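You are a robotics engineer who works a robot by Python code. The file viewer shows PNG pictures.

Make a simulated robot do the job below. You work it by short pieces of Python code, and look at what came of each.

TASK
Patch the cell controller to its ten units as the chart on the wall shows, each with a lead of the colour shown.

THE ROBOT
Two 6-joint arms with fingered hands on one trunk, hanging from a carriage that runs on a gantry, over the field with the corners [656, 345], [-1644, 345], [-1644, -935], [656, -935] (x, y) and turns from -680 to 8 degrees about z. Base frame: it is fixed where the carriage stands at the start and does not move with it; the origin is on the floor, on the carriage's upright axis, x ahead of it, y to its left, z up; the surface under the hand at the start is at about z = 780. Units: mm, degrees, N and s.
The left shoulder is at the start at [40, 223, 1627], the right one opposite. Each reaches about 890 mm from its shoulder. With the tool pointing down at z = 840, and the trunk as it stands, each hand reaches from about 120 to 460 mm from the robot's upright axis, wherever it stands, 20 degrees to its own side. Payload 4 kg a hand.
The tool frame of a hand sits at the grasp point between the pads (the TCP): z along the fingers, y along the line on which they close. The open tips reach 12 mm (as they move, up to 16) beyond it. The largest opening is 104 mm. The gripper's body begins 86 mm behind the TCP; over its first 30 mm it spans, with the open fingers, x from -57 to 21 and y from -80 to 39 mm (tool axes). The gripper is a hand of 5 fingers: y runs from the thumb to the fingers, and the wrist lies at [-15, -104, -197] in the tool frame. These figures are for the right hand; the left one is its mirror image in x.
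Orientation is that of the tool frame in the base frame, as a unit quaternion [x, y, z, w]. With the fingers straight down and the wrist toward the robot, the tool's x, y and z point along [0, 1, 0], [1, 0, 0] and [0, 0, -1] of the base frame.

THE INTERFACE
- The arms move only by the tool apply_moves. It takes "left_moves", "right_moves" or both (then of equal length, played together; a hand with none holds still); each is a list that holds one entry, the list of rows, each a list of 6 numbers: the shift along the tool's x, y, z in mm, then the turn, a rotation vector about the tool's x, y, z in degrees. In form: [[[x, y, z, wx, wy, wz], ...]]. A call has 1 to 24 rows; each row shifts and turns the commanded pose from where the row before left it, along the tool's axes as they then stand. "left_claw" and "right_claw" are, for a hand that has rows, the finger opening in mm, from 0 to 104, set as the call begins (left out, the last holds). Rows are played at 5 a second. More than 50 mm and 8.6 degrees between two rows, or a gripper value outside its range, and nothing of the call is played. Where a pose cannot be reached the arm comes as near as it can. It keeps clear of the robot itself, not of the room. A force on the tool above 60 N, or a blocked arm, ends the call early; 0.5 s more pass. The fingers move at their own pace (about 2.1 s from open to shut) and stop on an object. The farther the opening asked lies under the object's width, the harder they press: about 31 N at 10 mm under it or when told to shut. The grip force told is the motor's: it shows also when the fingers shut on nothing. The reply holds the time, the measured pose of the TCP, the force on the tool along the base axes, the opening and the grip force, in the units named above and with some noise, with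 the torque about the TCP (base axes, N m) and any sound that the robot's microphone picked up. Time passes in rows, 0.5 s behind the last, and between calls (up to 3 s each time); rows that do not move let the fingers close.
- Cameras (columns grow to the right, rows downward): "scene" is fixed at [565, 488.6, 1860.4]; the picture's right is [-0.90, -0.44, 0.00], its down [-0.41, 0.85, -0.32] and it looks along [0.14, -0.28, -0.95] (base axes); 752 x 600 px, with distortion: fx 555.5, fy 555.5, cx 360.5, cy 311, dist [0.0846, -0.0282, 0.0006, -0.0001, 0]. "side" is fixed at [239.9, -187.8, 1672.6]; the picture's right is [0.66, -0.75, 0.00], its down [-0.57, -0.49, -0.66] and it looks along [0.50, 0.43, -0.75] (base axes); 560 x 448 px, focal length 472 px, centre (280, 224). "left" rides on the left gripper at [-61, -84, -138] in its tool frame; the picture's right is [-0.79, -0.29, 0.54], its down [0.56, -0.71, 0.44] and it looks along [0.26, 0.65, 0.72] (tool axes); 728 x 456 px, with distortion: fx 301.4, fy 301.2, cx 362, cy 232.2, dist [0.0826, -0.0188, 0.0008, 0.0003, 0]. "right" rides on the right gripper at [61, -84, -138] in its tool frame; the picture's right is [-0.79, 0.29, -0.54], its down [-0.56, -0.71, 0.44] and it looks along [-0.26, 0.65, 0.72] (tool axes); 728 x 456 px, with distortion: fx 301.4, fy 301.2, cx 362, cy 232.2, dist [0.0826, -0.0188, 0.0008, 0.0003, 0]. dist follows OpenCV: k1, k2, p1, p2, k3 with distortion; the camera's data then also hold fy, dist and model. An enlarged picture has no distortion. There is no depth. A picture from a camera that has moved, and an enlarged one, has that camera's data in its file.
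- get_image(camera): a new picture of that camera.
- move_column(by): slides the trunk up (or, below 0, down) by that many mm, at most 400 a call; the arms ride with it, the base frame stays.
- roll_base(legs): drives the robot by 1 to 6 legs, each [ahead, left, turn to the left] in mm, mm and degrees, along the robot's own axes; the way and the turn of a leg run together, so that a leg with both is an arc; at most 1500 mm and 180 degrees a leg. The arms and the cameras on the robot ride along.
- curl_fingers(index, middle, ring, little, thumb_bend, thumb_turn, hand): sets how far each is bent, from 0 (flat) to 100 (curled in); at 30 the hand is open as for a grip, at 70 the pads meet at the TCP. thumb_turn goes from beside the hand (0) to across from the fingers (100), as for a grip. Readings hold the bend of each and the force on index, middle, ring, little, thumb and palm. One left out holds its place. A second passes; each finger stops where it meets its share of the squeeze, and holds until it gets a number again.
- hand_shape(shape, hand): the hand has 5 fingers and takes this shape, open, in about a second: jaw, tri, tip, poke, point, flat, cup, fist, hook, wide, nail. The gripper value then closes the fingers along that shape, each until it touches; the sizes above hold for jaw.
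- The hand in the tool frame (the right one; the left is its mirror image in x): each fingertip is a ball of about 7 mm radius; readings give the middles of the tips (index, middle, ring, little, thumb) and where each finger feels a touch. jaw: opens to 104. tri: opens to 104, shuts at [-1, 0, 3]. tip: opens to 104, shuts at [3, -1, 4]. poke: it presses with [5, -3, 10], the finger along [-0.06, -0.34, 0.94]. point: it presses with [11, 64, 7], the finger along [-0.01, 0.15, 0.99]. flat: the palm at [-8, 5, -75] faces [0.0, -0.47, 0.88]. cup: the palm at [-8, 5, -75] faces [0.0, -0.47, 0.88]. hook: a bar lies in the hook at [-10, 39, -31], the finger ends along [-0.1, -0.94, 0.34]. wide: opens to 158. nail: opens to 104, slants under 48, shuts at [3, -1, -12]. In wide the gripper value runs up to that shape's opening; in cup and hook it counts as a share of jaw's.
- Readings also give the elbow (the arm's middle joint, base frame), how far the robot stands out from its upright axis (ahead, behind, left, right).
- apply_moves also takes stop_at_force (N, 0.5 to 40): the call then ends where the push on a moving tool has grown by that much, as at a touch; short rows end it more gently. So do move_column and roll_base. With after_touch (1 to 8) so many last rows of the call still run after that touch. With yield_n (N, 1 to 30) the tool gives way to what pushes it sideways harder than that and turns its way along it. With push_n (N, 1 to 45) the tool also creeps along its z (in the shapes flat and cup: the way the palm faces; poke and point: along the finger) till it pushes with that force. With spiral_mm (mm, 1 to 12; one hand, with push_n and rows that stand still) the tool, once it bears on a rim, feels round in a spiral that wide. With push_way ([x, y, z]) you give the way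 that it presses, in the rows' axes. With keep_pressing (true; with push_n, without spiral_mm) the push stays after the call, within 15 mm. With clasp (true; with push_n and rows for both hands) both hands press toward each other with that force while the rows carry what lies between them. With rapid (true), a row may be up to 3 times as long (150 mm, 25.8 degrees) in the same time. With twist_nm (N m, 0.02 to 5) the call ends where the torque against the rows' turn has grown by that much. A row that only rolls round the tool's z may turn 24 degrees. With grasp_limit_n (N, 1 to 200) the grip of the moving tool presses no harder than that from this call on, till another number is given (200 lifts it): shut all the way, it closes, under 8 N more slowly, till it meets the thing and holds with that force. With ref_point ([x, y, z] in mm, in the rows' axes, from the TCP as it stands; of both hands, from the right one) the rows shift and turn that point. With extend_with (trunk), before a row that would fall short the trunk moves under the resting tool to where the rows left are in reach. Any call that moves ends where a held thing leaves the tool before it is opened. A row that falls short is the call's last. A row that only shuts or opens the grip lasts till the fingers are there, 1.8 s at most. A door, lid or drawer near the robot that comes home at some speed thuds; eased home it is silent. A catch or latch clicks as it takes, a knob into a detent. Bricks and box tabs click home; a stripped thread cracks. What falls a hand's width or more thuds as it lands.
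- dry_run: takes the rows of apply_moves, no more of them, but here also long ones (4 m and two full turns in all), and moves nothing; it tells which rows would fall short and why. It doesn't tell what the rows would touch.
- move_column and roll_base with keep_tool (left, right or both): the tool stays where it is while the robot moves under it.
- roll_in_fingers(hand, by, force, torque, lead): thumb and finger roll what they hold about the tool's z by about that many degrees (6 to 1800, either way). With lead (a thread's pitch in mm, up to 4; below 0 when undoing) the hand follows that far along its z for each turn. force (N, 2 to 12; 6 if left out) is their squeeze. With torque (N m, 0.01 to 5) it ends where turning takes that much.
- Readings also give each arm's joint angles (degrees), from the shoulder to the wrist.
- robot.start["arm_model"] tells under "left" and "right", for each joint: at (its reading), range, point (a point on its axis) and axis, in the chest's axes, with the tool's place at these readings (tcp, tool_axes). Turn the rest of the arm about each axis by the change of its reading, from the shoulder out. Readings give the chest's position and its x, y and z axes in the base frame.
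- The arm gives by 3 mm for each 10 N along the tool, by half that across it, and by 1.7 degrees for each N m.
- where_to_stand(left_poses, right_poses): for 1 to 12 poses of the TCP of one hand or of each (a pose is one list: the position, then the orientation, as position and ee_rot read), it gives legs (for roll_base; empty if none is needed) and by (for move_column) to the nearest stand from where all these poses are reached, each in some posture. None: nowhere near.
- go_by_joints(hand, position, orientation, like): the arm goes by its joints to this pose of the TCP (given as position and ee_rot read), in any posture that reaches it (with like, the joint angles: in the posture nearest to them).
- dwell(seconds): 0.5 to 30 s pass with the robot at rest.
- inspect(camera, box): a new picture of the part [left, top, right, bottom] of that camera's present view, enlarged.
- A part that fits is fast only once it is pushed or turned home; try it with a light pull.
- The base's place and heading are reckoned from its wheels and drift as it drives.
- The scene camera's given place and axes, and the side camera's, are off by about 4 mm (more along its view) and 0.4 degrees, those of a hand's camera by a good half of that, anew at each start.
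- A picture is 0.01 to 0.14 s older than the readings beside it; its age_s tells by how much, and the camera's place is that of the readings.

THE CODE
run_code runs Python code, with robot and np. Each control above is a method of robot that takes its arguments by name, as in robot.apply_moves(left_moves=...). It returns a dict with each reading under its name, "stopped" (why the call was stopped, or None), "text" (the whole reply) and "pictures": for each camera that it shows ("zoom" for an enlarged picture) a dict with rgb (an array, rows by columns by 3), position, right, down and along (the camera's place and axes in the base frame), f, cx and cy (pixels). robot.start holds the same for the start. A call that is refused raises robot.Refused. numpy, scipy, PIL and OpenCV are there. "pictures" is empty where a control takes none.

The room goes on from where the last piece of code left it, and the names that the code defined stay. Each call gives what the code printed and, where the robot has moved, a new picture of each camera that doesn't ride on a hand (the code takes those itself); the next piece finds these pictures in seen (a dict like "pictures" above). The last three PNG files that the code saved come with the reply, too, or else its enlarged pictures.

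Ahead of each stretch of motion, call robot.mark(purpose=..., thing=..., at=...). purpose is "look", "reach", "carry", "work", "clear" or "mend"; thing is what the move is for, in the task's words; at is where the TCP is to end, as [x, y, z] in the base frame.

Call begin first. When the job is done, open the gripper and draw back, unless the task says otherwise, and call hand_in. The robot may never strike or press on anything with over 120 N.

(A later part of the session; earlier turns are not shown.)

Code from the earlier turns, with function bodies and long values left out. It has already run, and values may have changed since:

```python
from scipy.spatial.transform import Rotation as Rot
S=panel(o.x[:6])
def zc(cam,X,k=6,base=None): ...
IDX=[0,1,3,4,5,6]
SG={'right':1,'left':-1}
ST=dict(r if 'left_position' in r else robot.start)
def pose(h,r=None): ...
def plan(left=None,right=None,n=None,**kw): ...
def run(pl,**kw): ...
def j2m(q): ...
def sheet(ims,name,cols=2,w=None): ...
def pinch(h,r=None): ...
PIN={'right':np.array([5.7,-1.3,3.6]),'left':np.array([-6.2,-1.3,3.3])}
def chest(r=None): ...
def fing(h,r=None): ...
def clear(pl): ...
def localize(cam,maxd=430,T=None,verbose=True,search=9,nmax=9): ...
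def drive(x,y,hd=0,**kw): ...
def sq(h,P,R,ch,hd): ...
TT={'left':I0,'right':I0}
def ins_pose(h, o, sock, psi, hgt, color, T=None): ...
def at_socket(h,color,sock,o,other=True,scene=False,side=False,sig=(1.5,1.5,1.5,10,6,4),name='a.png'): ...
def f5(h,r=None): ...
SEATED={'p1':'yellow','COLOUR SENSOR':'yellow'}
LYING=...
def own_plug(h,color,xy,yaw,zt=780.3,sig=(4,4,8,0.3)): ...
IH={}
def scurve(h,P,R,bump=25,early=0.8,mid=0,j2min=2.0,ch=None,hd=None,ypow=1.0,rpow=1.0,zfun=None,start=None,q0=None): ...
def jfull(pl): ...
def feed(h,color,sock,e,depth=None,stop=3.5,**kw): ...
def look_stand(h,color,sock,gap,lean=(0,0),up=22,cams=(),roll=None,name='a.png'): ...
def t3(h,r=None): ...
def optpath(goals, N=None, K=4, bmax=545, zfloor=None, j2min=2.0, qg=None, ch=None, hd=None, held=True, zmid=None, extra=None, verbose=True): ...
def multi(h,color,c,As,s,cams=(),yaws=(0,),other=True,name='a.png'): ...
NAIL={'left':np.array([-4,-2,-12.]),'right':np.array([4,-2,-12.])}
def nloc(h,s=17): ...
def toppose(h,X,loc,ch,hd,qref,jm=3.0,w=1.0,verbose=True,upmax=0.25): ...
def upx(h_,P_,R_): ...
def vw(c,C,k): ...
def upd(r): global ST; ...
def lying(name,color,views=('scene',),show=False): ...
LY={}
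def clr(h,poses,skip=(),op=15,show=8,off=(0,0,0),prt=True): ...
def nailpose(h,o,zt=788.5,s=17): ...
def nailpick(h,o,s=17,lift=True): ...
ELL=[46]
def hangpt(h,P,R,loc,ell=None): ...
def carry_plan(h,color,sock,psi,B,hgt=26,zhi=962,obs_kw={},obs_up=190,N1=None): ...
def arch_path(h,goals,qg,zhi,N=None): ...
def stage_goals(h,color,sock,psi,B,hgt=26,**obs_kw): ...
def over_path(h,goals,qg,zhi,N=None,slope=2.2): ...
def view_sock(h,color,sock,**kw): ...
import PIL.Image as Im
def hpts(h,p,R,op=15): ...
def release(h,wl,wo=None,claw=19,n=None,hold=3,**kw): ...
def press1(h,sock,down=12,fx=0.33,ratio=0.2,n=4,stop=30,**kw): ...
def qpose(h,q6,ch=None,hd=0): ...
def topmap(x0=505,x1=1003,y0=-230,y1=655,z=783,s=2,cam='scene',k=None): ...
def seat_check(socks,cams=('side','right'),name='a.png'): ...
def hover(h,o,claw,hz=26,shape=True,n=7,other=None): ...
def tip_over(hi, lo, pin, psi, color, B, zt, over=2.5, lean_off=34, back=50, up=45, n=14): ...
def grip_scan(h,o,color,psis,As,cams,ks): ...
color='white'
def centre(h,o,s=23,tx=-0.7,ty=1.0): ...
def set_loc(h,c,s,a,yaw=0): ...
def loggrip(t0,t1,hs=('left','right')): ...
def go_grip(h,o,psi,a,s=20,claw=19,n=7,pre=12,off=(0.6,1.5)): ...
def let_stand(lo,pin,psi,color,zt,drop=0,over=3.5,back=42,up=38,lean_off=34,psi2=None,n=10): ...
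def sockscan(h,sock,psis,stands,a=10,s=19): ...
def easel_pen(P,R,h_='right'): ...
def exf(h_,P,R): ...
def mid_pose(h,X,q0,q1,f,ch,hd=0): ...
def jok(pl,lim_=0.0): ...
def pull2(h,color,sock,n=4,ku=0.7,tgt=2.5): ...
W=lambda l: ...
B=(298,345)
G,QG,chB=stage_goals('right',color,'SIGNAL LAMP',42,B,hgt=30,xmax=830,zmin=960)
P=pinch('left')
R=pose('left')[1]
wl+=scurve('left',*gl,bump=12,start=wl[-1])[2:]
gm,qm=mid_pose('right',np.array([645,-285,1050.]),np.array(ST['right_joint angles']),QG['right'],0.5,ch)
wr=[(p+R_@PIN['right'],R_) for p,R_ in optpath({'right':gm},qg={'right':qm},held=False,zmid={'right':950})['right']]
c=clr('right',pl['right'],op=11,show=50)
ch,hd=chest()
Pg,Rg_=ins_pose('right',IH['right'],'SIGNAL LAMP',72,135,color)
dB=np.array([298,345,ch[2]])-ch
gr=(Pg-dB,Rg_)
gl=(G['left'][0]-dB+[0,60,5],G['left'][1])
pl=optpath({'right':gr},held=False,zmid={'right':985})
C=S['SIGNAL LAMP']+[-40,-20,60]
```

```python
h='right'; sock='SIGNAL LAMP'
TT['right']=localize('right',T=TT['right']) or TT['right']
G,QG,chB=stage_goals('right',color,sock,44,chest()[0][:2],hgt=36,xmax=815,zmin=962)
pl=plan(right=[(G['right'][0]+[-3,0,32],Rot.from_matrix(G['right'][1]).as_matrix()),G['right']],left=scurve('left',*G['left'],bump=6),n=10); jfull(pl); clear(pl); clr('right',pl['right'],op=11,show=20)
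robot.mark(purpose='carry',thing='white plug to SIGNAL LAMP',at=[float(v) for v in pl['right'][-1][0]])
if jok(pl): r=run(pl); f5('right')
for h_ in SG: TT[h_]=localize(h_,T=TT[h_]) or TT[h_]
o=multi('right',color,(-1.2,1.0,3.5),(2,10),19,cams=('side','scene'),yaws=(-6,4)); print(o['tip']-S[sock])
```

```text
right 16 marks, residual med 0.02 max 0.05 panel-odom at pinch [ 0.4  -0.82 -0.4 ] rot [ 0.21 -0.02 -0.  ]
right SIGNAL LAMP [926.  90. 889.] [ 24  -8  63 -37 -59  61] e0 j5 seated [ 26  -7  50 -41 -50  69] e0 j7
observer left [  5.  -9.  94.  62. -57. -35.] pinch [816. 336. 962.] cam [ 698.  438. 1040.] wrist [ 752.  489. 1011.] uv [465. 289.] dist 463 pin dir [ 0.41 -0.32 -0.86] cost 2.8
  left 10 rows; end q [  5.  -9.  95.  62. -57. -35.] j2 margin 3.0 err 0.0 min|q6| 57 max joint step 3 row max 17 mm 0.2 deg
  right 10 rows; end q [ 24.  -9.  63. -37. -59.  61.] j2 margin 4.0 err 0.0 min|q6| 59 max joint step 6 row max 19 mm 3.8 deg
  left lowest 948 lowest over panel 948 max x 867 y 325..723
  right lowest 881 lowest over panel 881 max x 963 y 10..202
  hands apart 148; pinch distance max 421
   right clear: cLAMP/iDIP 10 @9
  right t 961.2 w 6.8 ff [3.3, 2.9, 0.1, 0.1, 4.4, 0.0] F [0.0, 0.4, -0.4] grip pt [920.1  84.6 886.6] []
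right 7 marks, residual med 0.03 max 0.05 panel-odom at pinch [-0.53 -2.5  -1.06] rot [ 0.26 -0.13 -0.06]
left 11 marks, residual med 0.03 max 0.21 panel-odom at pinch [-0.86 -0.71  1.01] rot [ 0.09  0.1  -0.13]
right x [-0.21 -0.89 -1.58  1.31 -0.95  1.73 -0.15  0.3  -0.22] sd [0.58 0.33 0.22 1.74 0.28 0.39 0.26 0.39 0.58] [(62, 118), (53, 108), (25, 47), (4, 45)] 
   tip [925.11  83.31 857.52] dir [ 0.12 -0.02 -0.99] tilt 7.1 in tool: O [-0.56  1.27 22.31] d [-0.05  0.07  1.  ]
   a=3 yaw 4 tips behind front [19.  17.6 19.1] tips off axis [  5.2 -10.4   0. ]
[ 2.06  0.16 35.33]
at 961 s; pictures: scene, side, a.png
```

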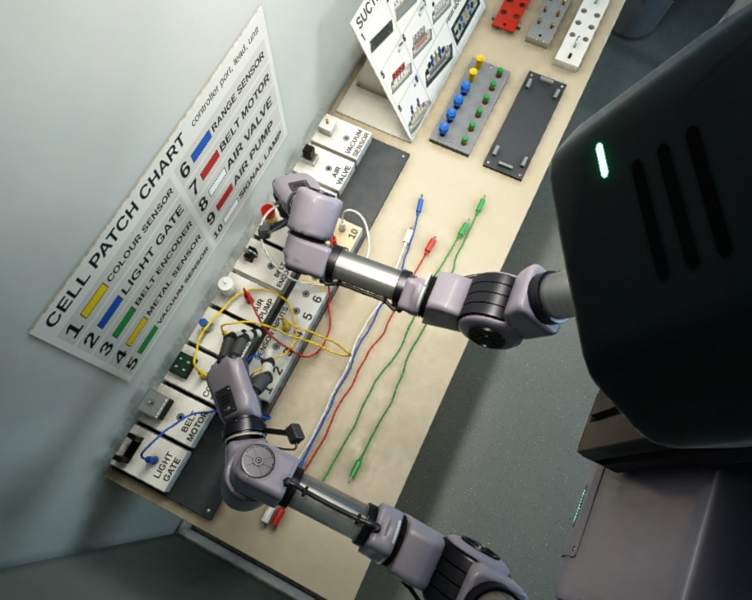

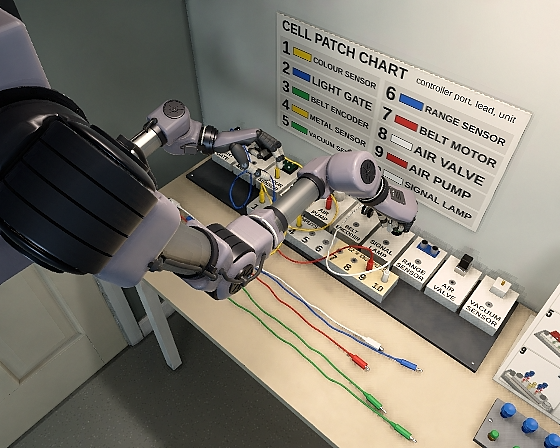

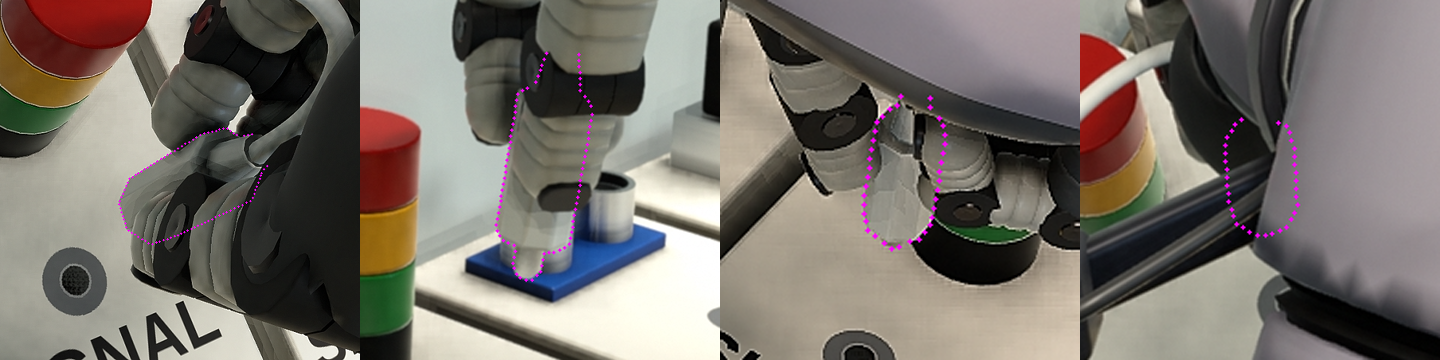

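```python
IH[h]['T']=TT[h]; o=IH[h]
for psi in (44,38,33):
    P_,R_=ins_pose(h,o,sock,psi,4,color); print(psi,sq(h,P_,R_,chest()[0],0),end=' '); clr(h,[(P_-R_@PIN[h]-[0,0,z],R_) for z in (-15,0,14)],op=10,show=12)
P_,R_=ins_pose(h,o,sock,36,4,color)
pl=plan(right=[(P_+[0,0,13],R_),(P_,R_)],n=6); jfull(pl); clr(h,pl[h],op=10,show=12)
if jok(pl):
    r=run(pl,stop_at_force=6); f5(h); print('   tracking',(pinch(h)-P_).round(1))
    IH[h]=at_socket(h,color,sock,o,sig=(1,1,1,5,3,2),side=True); e=IH[h]['tip']-S[sock]
```

```text
44 [ 30  -7  51 -34 -60  61] e0 j8    right clear: cLAMP/iPIP 1 @1, units/itip 12 @2
38 [ 31  -8  48 -37 -62  69] e0 j8    right clear: cLAMP/iPIP 5 @1, units/itip 12 @2
33 [ 32  -8  46 -39 -63  75] e0 j8    right clear: cLAMP/iPIP 7 @1, units/itip 12 @2
  right 6 rows; end q [ 31.  -8.  47. -38. -62.  71.] j2 margin 5.1 err 0.0 min|q6| 60 max joint step 4 row max 9 mm 2.7 deg
   right clear: cLAMP/iPIP 6 @5
  right t 963.1 w 6.8 ff [3.2, 2.8, 0.1, 0.1, 4.4, 0.1] F [0.2, 0.0, 0.0] grip pt [921.6  84.2 857.5] []
   tracking [ 0.6 -0.3  1.9]
right 6 marks, residual med 0.05 max 0.09 panel-odom at pinch [-0.71 -2.16  1.03] rot [ 0.23 -0.1  -0.17]
left 12 marks, residual med 0.04 max 0.21 panel-odom at pinch [-0.93 -0.35  0.87] rot [ 0.13  0.12 -0.11]
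right x [ 1.57 -1.09 -0.15  1.15  0.52 -0.2  -0.13 -0.2  -0.47] sd [0.47 0.25 0.17 1.34 0.29 0.36 0.25 0.32 0.49] [(47, 118), (42, 107), (27, 48)] 
   tip [922.8   83.94 828.21] dir [ 0.  0. -1.] tilt 0.2 in tool: O [-0.31  0.24 23.97] d [-0.04  0.06  1.  ]
   pinch 20.6 behind the front; axis - pinch (base) [-1.79 -1.69  0.  ]
   tip - socket [-0.25  0.8   6.03]
at 963 s; pictures: scene, side, a.png
```

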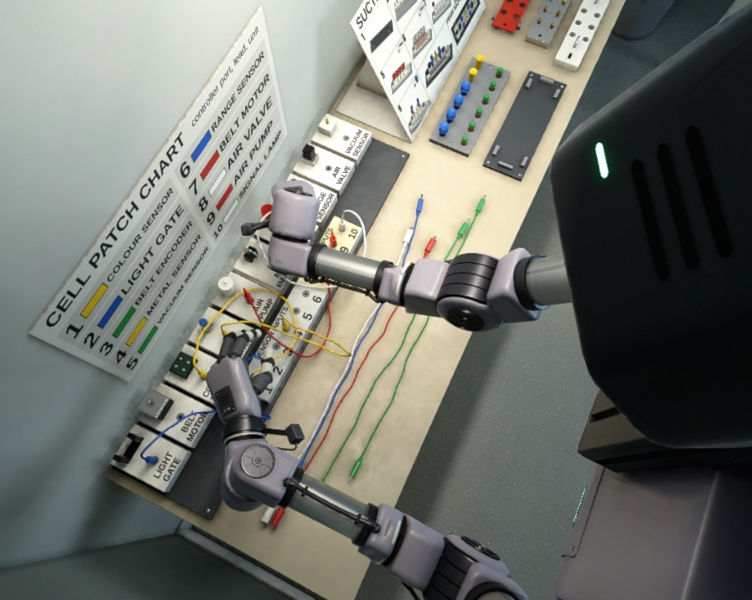

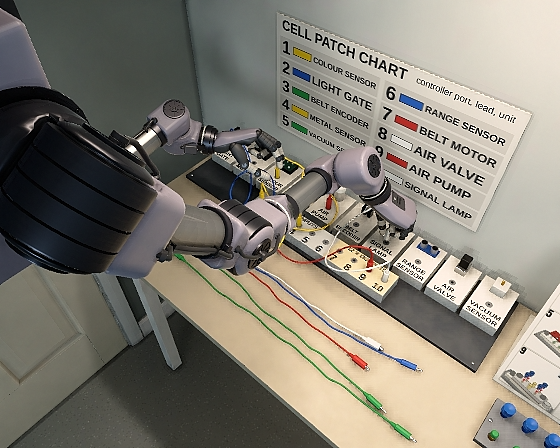

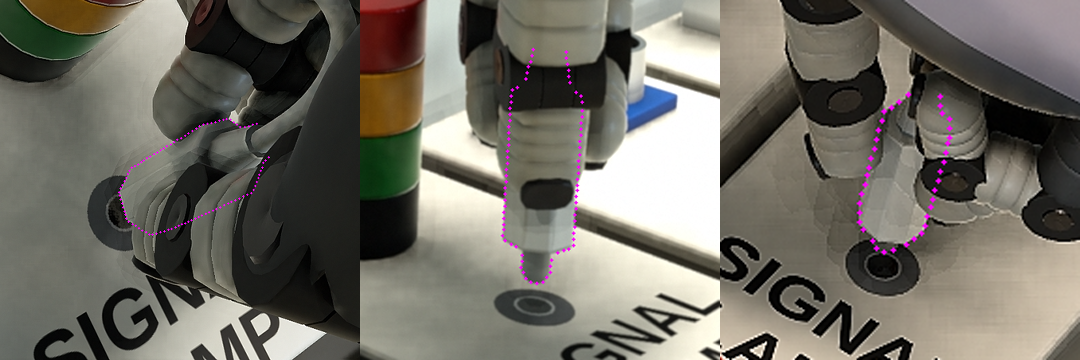

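```python
e=feed(h,color,sock,np.array([-0.6,0.5,6.0]),depth=4.5,stop=3,side=True); f5(h); t3(h)
```

```text
right t 965.0 w 7.4 ff 3.3 3.4 F [0.3, -0.1, 0.6] tips [[6.2, 10.6, 5.2], [-0.3, -11.5, 4.5]]  I off(up-side,axial) [2.3 1.1] T off(up-side,axial) [ 0.  -1.2] pinch [927.8  89.5 849.4] stopped in row 6 (right hand): the force on the tool changed by as much as was asked; the commanded pose now lies on the row's line, as far along as the tool got 
   moved [ 0.2  0.1 -8.4]
right 6 marks, residual med 0.06 max 0.10 panel-odom at pinch [-0.98 -2.42 -0.5 ] rot [ 0.33 -0.11 -0.06]
left 13 marks, residual med 0.05 max 0.20 panel-odom at pinch [-0.54  0.75  1.54] rot [ 0.06  0.13 -0.09]
right x [-0.48  2.05 -0.28  1.64 -1.95 -0.81  0.36  0.33 -0.63] sd [0.53 0.29 0.18 1.66 0.25 0.5  0.26 0.35 0.53] [(59, 116), (12, 106), (26, 51)] 
   tip [923.75  82.65 818.6 ] dir [-0.03 -0.   -1.  ] tilt 1.7 in tool: O [-0.66  2.   23.35] d [-0.08  0.05  1.  ]
   pinch 18.8 behind the front; axis - pinch (base) [-0.85 -2.57  0.04]
   tip - socket [ 0.7  -0.49 -3.58]
  right t 965.0 w 7.4 ff [3.3, 2.0, 0.0, 0.0, 3.4, 0.0] F [0.3, -0.1, 0.6] grip pt [921.8  84.3 849.1] ["stopped in row 6 (right hand): the force on the tool changed by as much as was asked; the commanded pose now lies on the row's line, as far along as the tool got"]
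   tips [[6.2, 10.6, 5.2], [-10.2, 9.8, 5.0], [-0.3, -11.5, 4.5]] touch [[3.6, 6.9, 5.0], [-5.7, 6.4, 5.4], [0.2, -3.4, 3.7]] tq [-0.02, -0.01, -0.05]
at 965 s; pictures: scene, side, a.png
```

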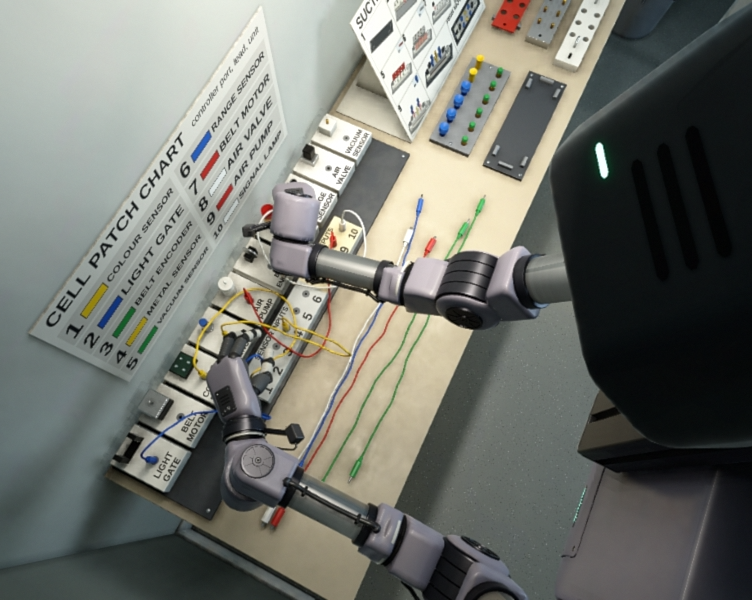

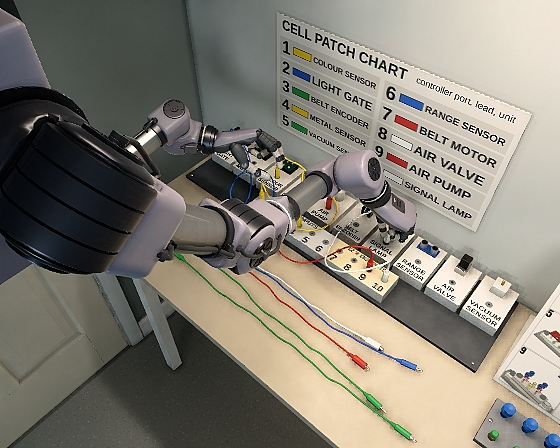

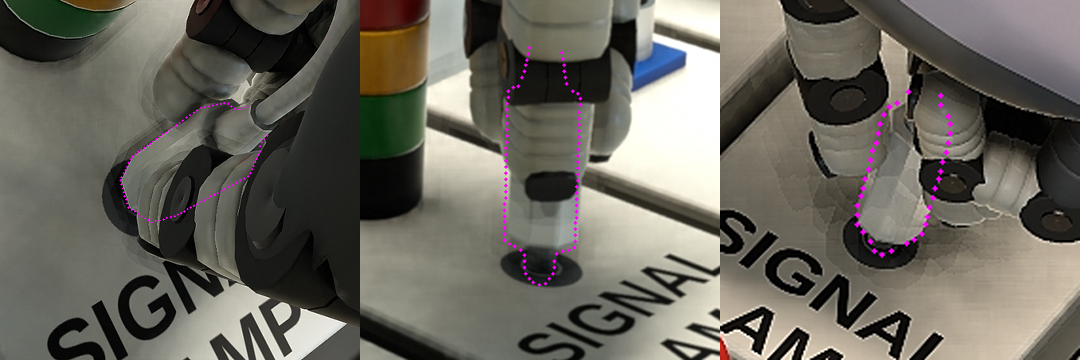

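```python
robot.mark(purpose='work',thing='press white plug home in SIGNAL LAMP',at=[float(v) for v in pose(h)[0]-[0,0,8]])
r=upd(robot.curl_fingers(hand=h,index=71.0,middle=71.7,thumb_bend=71.2,thumb_turn=100)); f5(h); t3(h)
sn=press1(h,sock,9,fx=0.22,ratio=0.15,n=3,stop=20); print(sn)
e=view_sock(h,color,sock,side=True)
```

```text
right t 966.0 w 5.8 ff [7.1, 14.5, 0.0, 0.0, 17.9, 0.0] F [0.1, -1.5, -0.2] grip pt [921.9  82.7 851.4] []
   tips [[6.7, 11.7, 5.0], [-9.6, 8.8, 3.6], [1.0, -7.2, 3.6]] touch [[4.1, 10.1, 4.0], [-5.2, 7.1, 8.1], [-0.9, -3.0, 3.5]] tq [-0.08, 0.01, -0.01]
  right t 967.1 w 7.4 ff [4.3, 12.2, 0.0, 0.0, 9.1, 0.1] F [-0.9, -2.1, 8.0] grip pt [920.1  83.7 845.5] []
   tips [[5.8, 8.2, 4.1], [-9.8, 6.1, 2.5], [-0.7, -13.1, 3.7]] touch [[3.2, 3.7, 4.1], [-6.7, 3.4, 8.7], [-0.9, -8.5, 4.9]] tq [-0.1, 0.05, -0.04]
   side [-0.2 -1.3  0. ]
False
right 6 marks, residual med 0.07 max 0.11 panel-odom at pinch [-0.48 -2.47  0.13] rot [0.29 0.03 0.  ]
left 11 marks, residual med 0.03 max 0.20 panel-odom at pinch [ 0.37 -1.48  0.63] rot [ 0.07  0.18 -0.1 ]
right x [-0.16 -0.5  -0.07 -0.61  3.67  0.03 -0.33  0.14  0.17] sd [0.53 0.3  0.16 1.39 0.27 0.38 0.24 0.34 0.52] [(68, 119), (38, 107), (19, 48)] 
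   tip [923.05  83.13 816.61] dir [ 0.02  0.03 -1.  ] tilt 2.2 in tool: O [ 0.54  1.59 23.27] d [-0.01  0.05  1.  ]
   pinch 19.6 behind the front; axis - pinch (base) [ 0.34 -3.51 -0.08]
   tip - socket [-0.01 -0.02 -5.57]
at 967 s; pictures: scene, side, a.png
```

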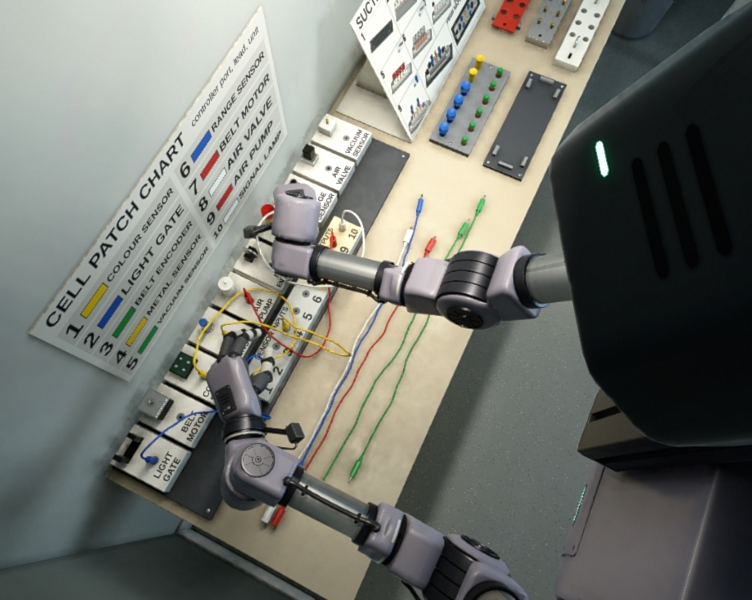

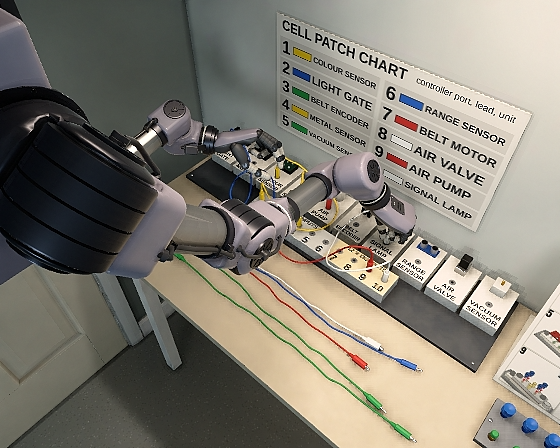

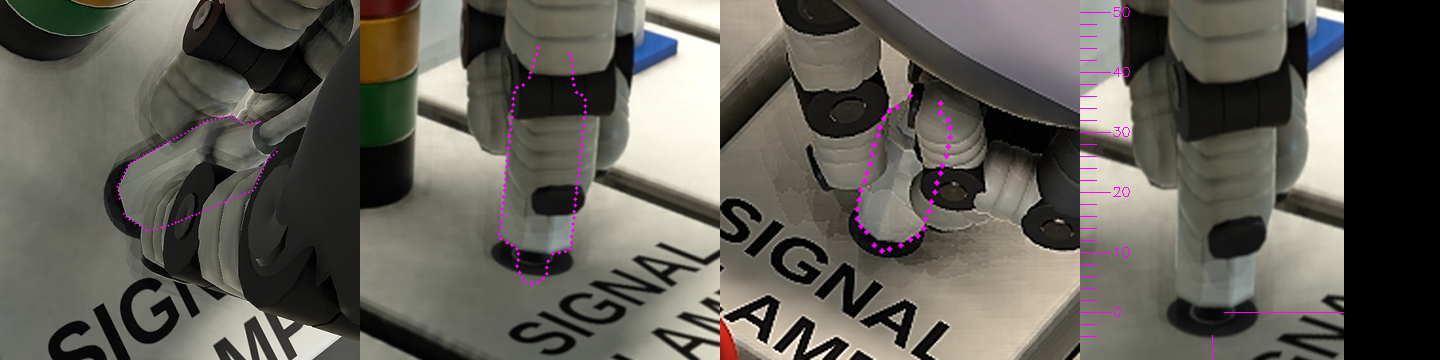

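```python
sn=press1(h,sock,6,fx=0.12,ratio=0.15,n=3,stop=14); print(sn)
e=view_sock(h,color,sock,side=True)
```

```text
right t 968.6 w 7.6 ff [5.0, 11.1, 0.0, 0.1, 6.4, 0.0] F [-0.5, -4.6, 6.5] grip pt [920.6  85.  839.5] ['heard: snap']
   tips [[6.5, 10.4, 3.5], [-9.8, 8.0, 4.5], [-1.2, -11.6, 3.8]] touch [[3.4, 5.6, 3.4], [-6.7, 4.8, 8.1], [-1.5, -6.4, 3.7]] tq [-0.08, 0.04, -0.03]
   side [-1.1  2.1  0. ]
True
right 6 marks, residual med 0.05 max 0.16 panel-odom at pinch [-1.37 -1.35 -0.01] rot [ 0.38 -0.21 -0.06]
left 11 marks, residual med 0.03 max 0.22 panel-odom at pinch [ 0.4  -1.46  0.66] rot [ 0.06  0.17 -0.1 ]
right x [-4.9  -1.33 -0.54 -0.85 -3.91  4.05 -0.47  1.15 -0.36] sd [0.5  0.29 0.19 1.09 0.2  0.35 0.24 0.34 0.5 ] [(89, 117), (47, 104), (15, 50)] 
   tip [921.73  85.27 814.9 ] dir [ 0.01 -0.07 -1.  ] tilt 3.8 in tool: O [-0.    1.16 18.29] d [-0.08  0.12  0.99]
   pinch 14.9 behind the front; axis - pinch (base) [-1.13 -0.84  0.06]
   tip - socket [-1.32  2.12 -7.28]
at 969 s; pictures: scene, side, a.png
```

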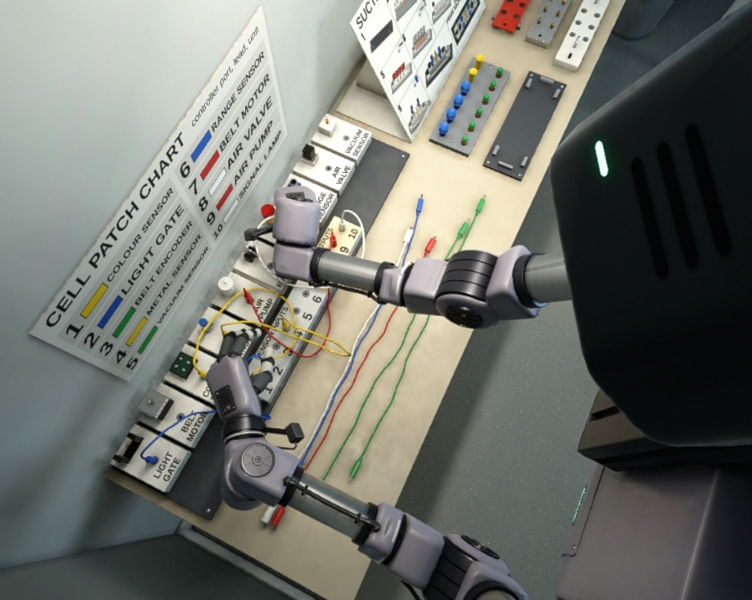

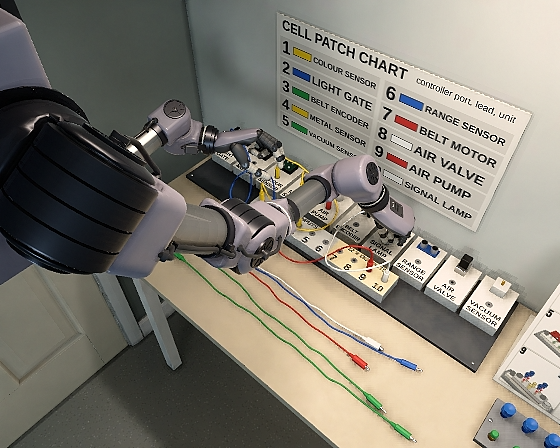

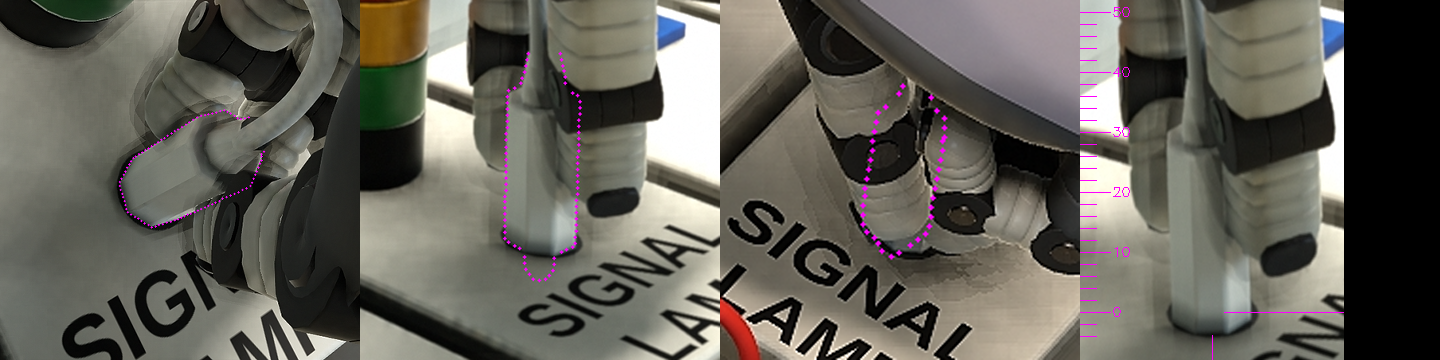

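```python
o=look_stand(h,color,sock,0.3,(0,0),18,cams=())
SEATED['SIGNAL LAMP']='white'
print(ST['right_finger forces'])
for n_,c_ in (('L7l','green'),('L7r','green'),('L6l','green'),('L6r','green')):
    try: LY[n_]=lying(n_,c_)
    except Exception as e_: print(n_,e_)
```

```text
SIGNAL LAMP gap 0.6 lean (x,y) [-0.2  3. ] roll -58 sd [0.43 0.18 0.41] [(83, 115), (45, 102)]
   plug axis - grip centre [2.8 1.2 1.5] in tool [ 3.   0.6 -1.4]
[5.0, 11.1, 0.0, 0.1, 6.4, 0.0]
L7l front [596.7 457.8] yaw 88.1 [(81, 97)]
L7r front [ 598.3 -182.4] yaw -88.2 [(57, 69)]
L6l front [656.2 514.2] yaw 63.2 [(8, 98)]
L6r front [ 608.  -114.2] yaw -94.7 [(58, 71)]
at 969 s; pictures: a.png
```

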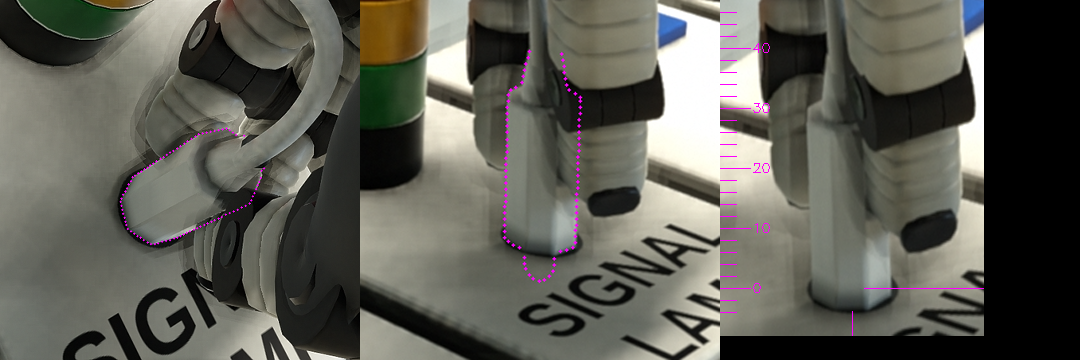

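```python
def leave(h,sock,pick,o_,B,claw=22,side=(0,0),rise=85,zpre=185,n=18):
    # h lets go of its seated plug; 'pick' goes over the next plug (as it will be after the drive); the other waits
    ch,hd=chest(); chB=np.array([B[0],B[1],ch[2]]); dB=chB-ch; Pn,Rn=nailpose(pick,o_); wait='right' if pick=='left' else 'left'
    print('pick',Pn.round(0),sq(pick,Pn,Rn,chB,0)); g={pick:(Pn+[0,0,zpre]-dB,Rn)}; gw=qpose(wait,[-17,10,125,36,-73,-9]); g[wait]=(gw[0]+[0,0,22],gw[1])
    oh='right' if h=='left' else 'left'; P=pinch(h); R=pose(h)[1]; sd=np.r_[side,0]
    w=[(P+sd*0.6+[0,0,14],R),(P+sd+[0,0,45],R),(P+sd*1.3+[0,0,rise],R)]; w+=scurve(h,*g[h],bump=28,start=w[-1])[2:]
    pl=release(h,w,scurve(oh,*g[oh],bump=12),n=n); jfull(pl); clear(pl); clr(h,pl[h],op=17,skip=(sock,)); clr(oh,pl[oh],op=17,show=25)
    for k in pl: print('  ',k,[(p+R@PIN[k]).round(0).astype(int).tolist() for p,R in pl[k]][::3])
    return pl,Pn
B=(92,215); o7=LY['L7l']
pl,Pn=leave('right',sock,'left',o7,B,side=(-2,0),n=20)
if jok(pl):
    robot.mark(purpose='clear',thing='white plug in SIGNAL LAMP',at=[float(v) for v in pl['right'][-1][0]])
    r=run(pl,right_claw=22); f5('right')
    robot.mark(purpose='reach',thing='green lead for port 3',at=[float(v) for v in Pn])
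    r=drive(*B); print(chest())
    seat_check(['p4','p9','p10','SIGNAL LAMP','AIR PUMP'],cams=('side','right'))
    Im.fromarray(topmap()).save('b.png')
```

```text
pick [597. 439. 773.] [  4  -5  76  -4 -41  -1] e0 j7
  right 23 rows; end q [-16.  11. 128.  36. -76.  -6.] j2 margin 2.0 err 0.0 min|q6| 59 max joint step 9 row max 28 mm 4.9 deg
  left 23 rows; end q [  6.  -8. 109.  -5. -76.  -4.] j2 margin 2.9 err 0.0 min|q6| 57 max joint step 4 row max 11 mm 2.7 deg
  right lowest 832 lowest over panel 832 max x 961 y -13..202
  left lowest 950 lowest over panel 950 max x 868 y 330..633
  hands apart 155; pinch distance max 452
   right clear: cLAMP/iPIP 6 @0
   left clear: >25
   right [[927, 90, 840], [925, 90, 853], [923, 90, 927], [869, 98, 950], [818, 113, 959], [766, 124, 959], [715, 135, 953], [664, 146, 943]]
   left [[817, 341, 964], [815, 372, 969], [813, 403, 972], [811, 434, 972], [809, 465, 970], [807, 496, 967], [805, 527, 963], [803, 558, 958]]
  right t 974.2 w 23.1 ff [0.0, 0.0, 0.0, 0.0, 0.0, 0.1] F [0.0, -0.6, 0.4] grip pt [656.3 143.5 935.7] []
(array([  93. ,  218.7, 1391.9]), 0.08594360481195855)
p4    p4 gap 0.5 lean (x,y) [-0.4  0.3] roll -0 sd [0.57 1.49 0.92] [(4, 46), (57, 93)]
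p9    p9 gap 0.6 lean (x,y) [-1.2  0.1] roll 18 sd [0.97 1.21 0.81] [(29, 46), (0, 94)]
p10    p10 gap -1.1 lean (x,y) [ 0.4 -0.8] roll 26 sd [0.98 1.57 0.83] [(34, 49), (0, 96)]
SIGNAL LAMP    SIGNAL LAMP gap 1.6 lean (x,y) [ 0.6 -2.2] roll -0 sd [0.62 1.55 0.78] [(11, 48), (16, 90)]
AIR PUMP    AIR PUMP gap 0.6 lean (x,y) [-0.5 -2.3] roll 26 sd [0.55 1.54 0.76] [(3, 45), (53, 85)]
at 976 s; pictures: scene, side, a.png, b.png
```

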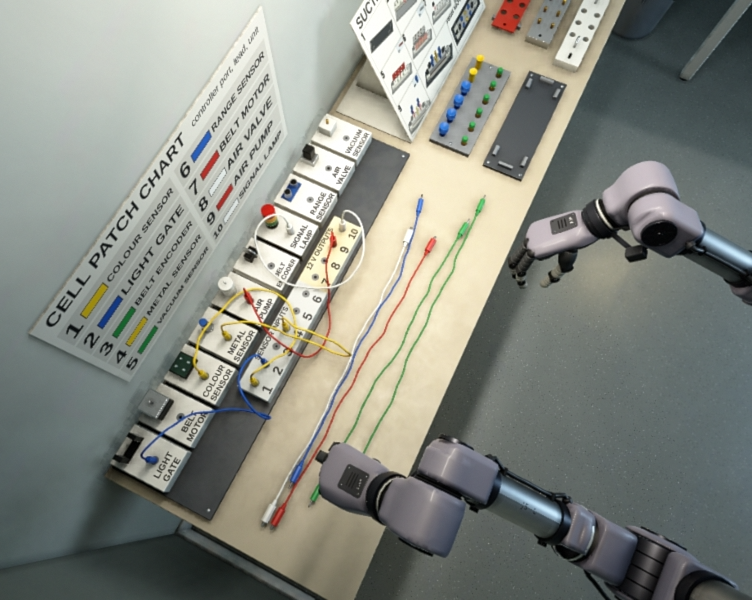

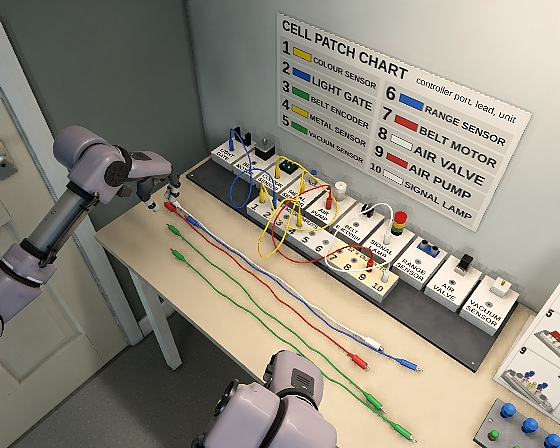

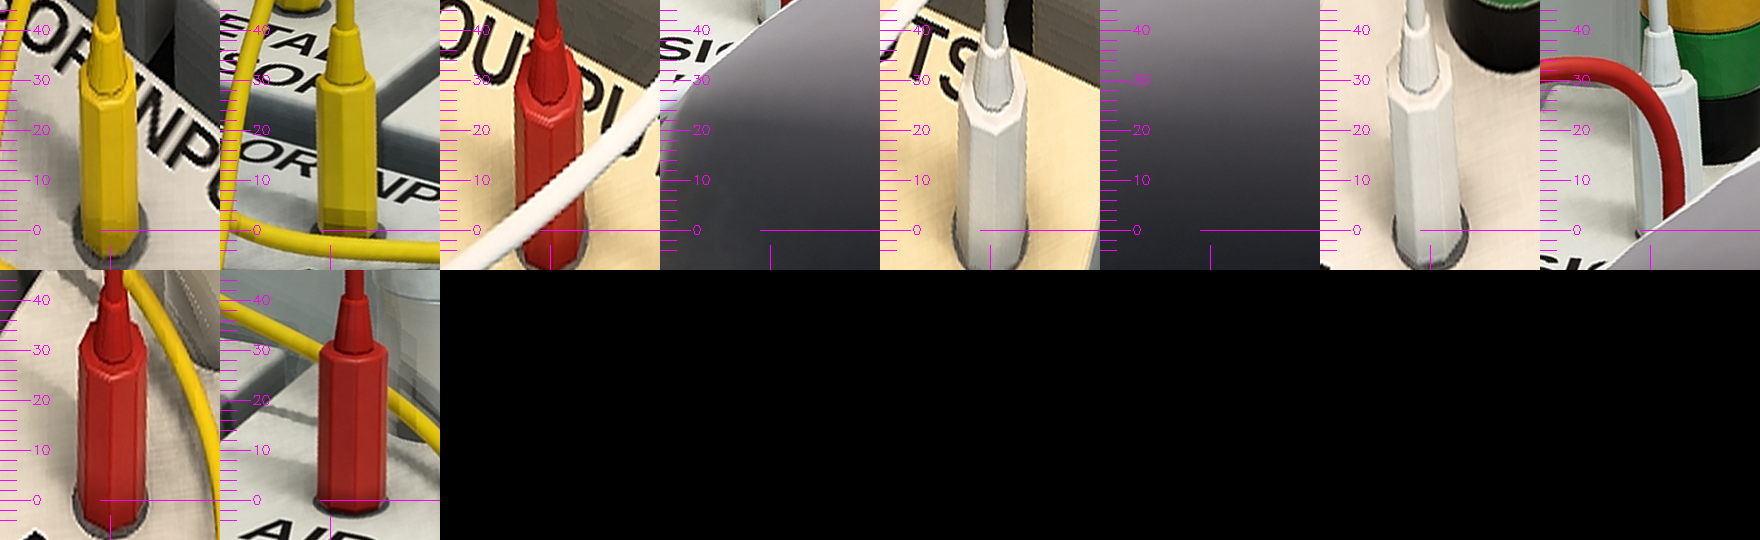

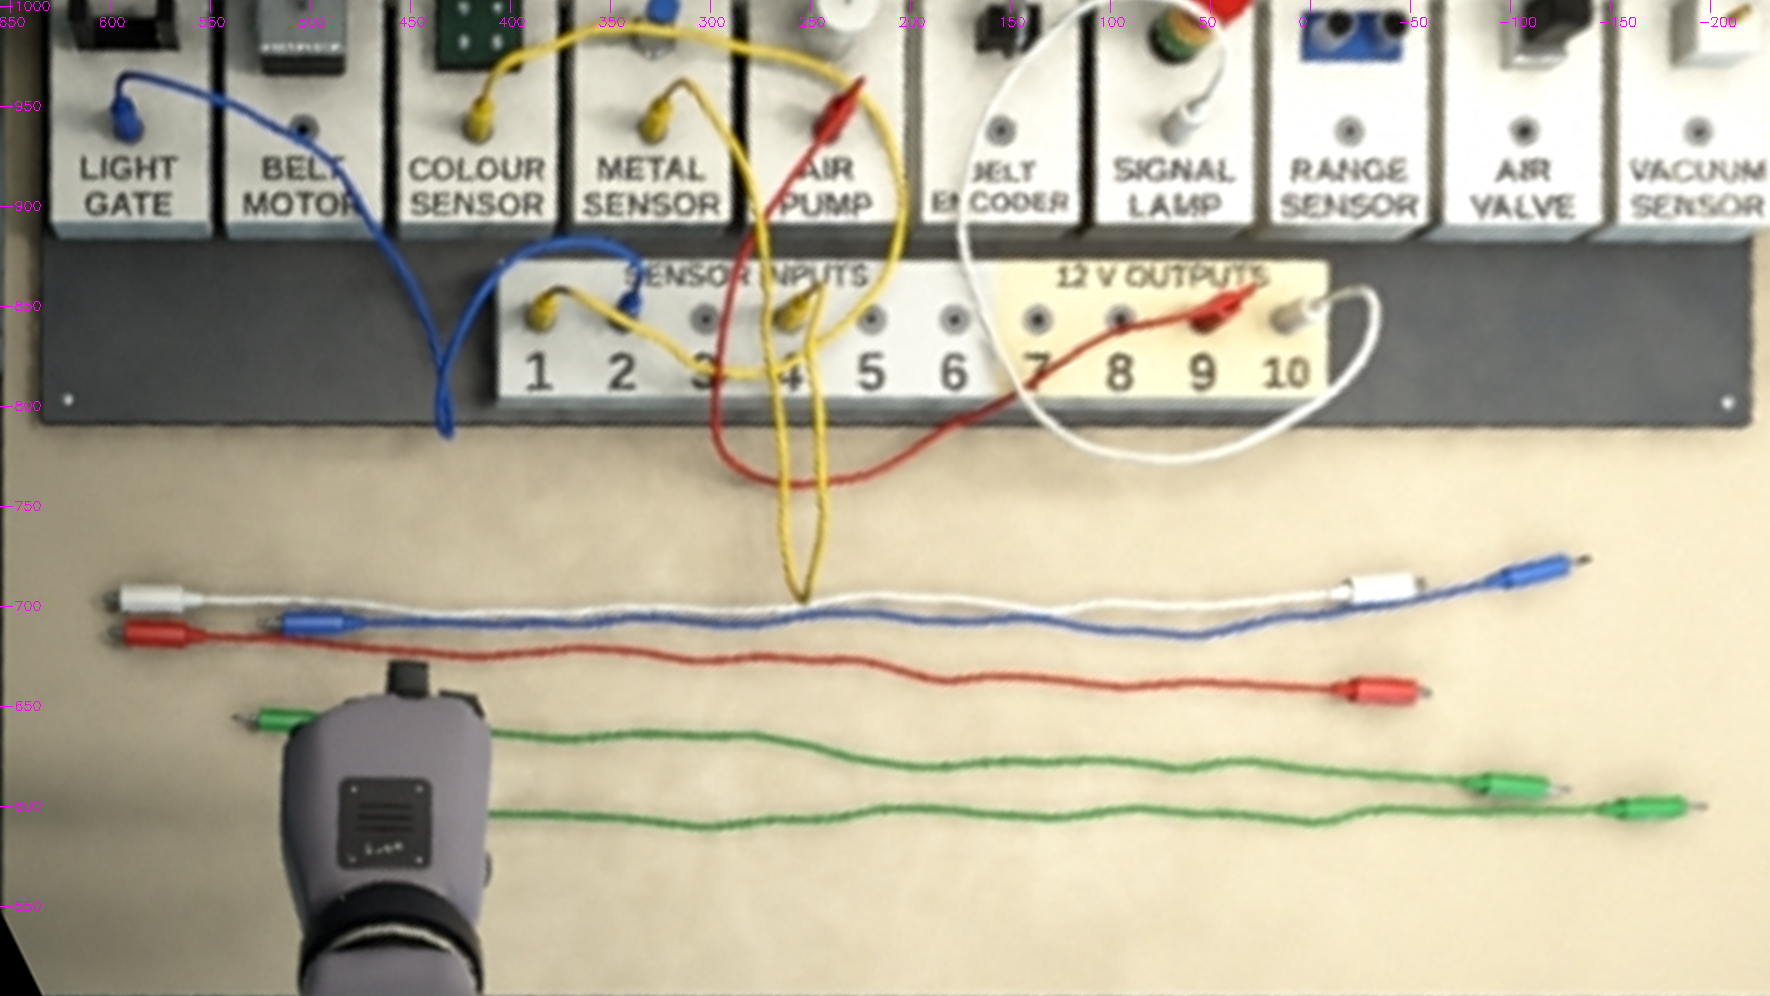

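```python
color='green'; HOLD=set()
hover('left',o7,21,n=8)
oo=own_plug('left',color,o7['O'][:2],o7['yaw']); sheet(oo['ov'],'a.png',2)
if oo['q'][0][0]>0.5*oo['q'][0][1] and np.linalg.norm(oo['O'][:2]-o7['O'][:2])<5:
    r=nailpick('left',oo)
    v=zc('left',pose('left')[0]+pose('left')[1]@NAIL['left'],4); Im.fromarray(v['rgb']).save('c.png')
```

```text
left 8 rows; end q [  3.  -6.  82.  -5. -46.  -2.] j2 margin 3.9 err 0.0 min|q6| 46 max joint step 5 row max 23 mm 0.0 deg
  left bend [72.0, 93.0, 95.0, 96.0, 50.0, 100.0] tips [-7.2, 16.0, -12.5] [-1.5, -19.6, -15.0] ff 0.1 0.0 w 22.9 grip 4.7 F [-0.1, 0.4, 0.8] touch [] tipsw [[613.7, 439.0, 814.9], [578.2, 445.9, 816.0]] 
left own view: front [597.39 460.67 785.95] mid [596.93 443.68] yaw 88.5 sd [0.17 0.14 0.18 0.28] [(92, 190)]
at 979 s; pictures: scene, side, a.png
```

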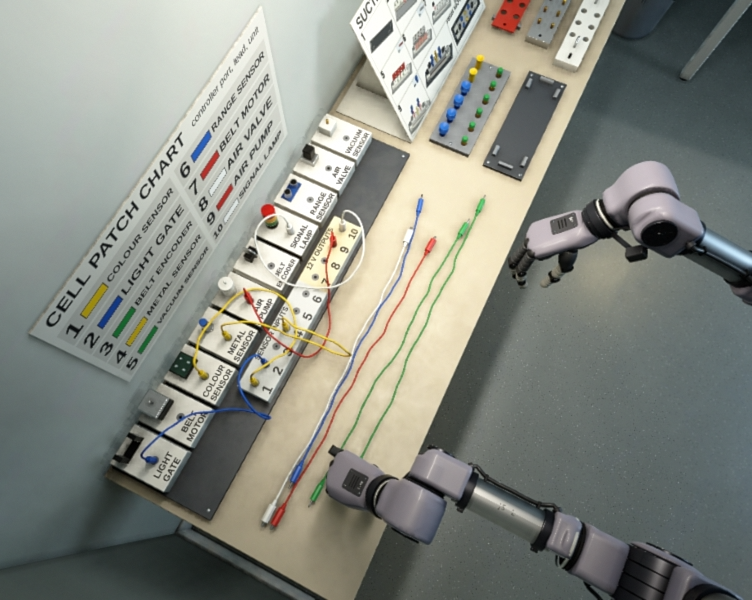

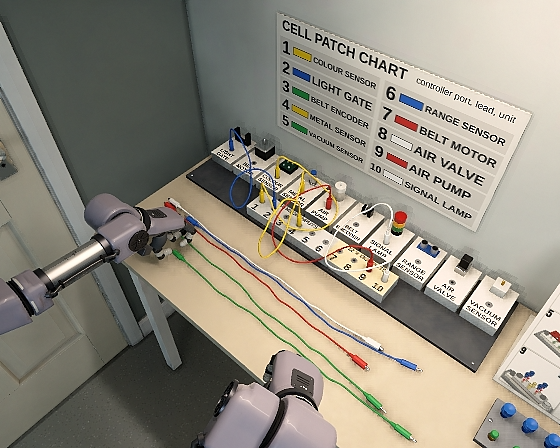

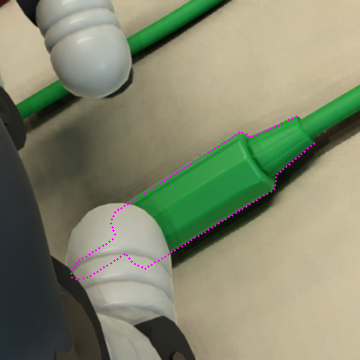

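```python
r=nailpick('left',oo)
for k in ('L7l','L7r'): LYING.pop(k,None)
ELL[0]=46; ch,hd=chest()
def raise_lead(h,X,slow=125,ns=13):
    ch,hd=chest(); PT,RT,qT=toppose(h,X,nloc(h),ch,hd,[56,-18,0,83,74,-78,-27])
    pl=optpath({h:(PT-[0,0,slow],RT)},qg={h:qT},held=False,zmid={h:pinch(h)[2]}); p1=pl[h][-1][0]
    w=np.geomspace(5,0.7,ns); pl[h]=pl[h]+[(p1+[0,0,z],RT) for z in np.cumsum(w)/w.sum()*slow]; jfull(pl)
    robot.mark(purpose='carry',thing='%s lead: stand the far plug upright'%color,at=[float(v) for v in pl[h][-1][0]])
    if not jok(pl): return
    n=len(pl[h]); k=max(n-24,0)
    if k: r=run({h:pl[h][:max(k,8)]}); k=max(k,8)
    if not k or not r['stopped']: r=run({h:pl[h][k:]})
    fing(h); print('hang',hangpt(h,pinch(h),pose(h)[1],nloc(h)).round(1))
if min(ST['left_finger forces'][0],ST['left_finger forces'][4])>2.5:
    raise_lead('left',[562,ch[1]-30,1381])
    C=np.array([570,110,800.]); sheet([vw('side',C,3)['rgb'],vw('scene',C,4)['rgb']],'c.png',2)
```

```text
left bend [72.0, 93.0, 95.0, 96.0, 50.0, 100.0] tips [-6.7, 17.0, -12.0] [-0.7, -19.5, -12.6] ff 0.0 0.0 w 21.4 grip 0.0 F [0.3, -0.4, 0.2] touch [] tipsw [[615.7, 441.1, 789.6], [579.3, 448.1, 789.1]] 
  left bend [72.0, 93.0, 95.0, 96.0, 50.0, 100.0] tips [-6.7, 17.0, -12.0] [-1.6, -19.3, -14.9] ff 0.0 0.6 w 21.2 grip 0.2 F [0.0, 0.0, 0.7] touch [[-4.3, -15.9, -5.5]] tipsw [[616.2, 440.2, 787.7], [580.0, 446.2, 789.5]] 
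  left bend [75.0, 99.0, 100.0, 100.0, 50.0, 100.0] tips [-7.1, 7.8, -12.1] [-0.4, -14.2, -14.0] ff 5.0 6.6 w 7.7 grip 4.8 F [-2.0, -0.6, 3.5] touch [[-6.0, 3.4, -10.8], [-3.1, -9.4, -10.7]] tipsw [[606.9, 439.6, 786.7], [585.1, 446.9, 787.9]] 
  left bend [75.0, 100.0, 100.0, 100.0, 50.0, 100.0] tips [-7.1, 7.8, -12.1] [-0.4, -14.2, -14.0] ff 3.7 3.5 w 6.6 grip 5.4 F [0.3, 0.4, -0.6] touch [[-5.8, 3.1, -11.5], [-2.0, -8.3, -13.1]] tipsw [[607.1, 441.8, 802.1], [585.3, 449.1, 803.3]] 
top left [ 48.  -6.  91.  85. -87. -27.] j2 14.3 pinch [ 653.  175. 1333.] hang [ 562.  189. 1381.] pin dir [ 0.97 -0.   -0.25] index side [-0.97  0.    0.25] z [-0.14 -0.83 -0.54] wrist [ 681.  344. 1355.] cost 0.1
  left 27 rows; end q [ 48.  -6.  91.  85. -87. -27.] j2 margin 5.9 err 0.0 min|q6| 47 max joint step 8 row max 40 mm 7.5 deg
  left bend [75.0, 100.0, 100.0, 100.0, 50.0, 100.0] tips [-7.1, 7.8, -12.1] [-0.7, -13.9, -13.8] ff 3.5 3.6 w 6.6 grip 5.4 F [-0.7, 0.8, -1.2] touch [[-4.5, 3.0, -11.6], [-1.9, -7.6, -13.4]] tipsw [[659.5, 184.4, 1350.7], [661.4, 197.8, 1332.5]] 
hang [ 565.4  189.4 1383.4]
at 991 s; pictures: scene, side, c.png
```

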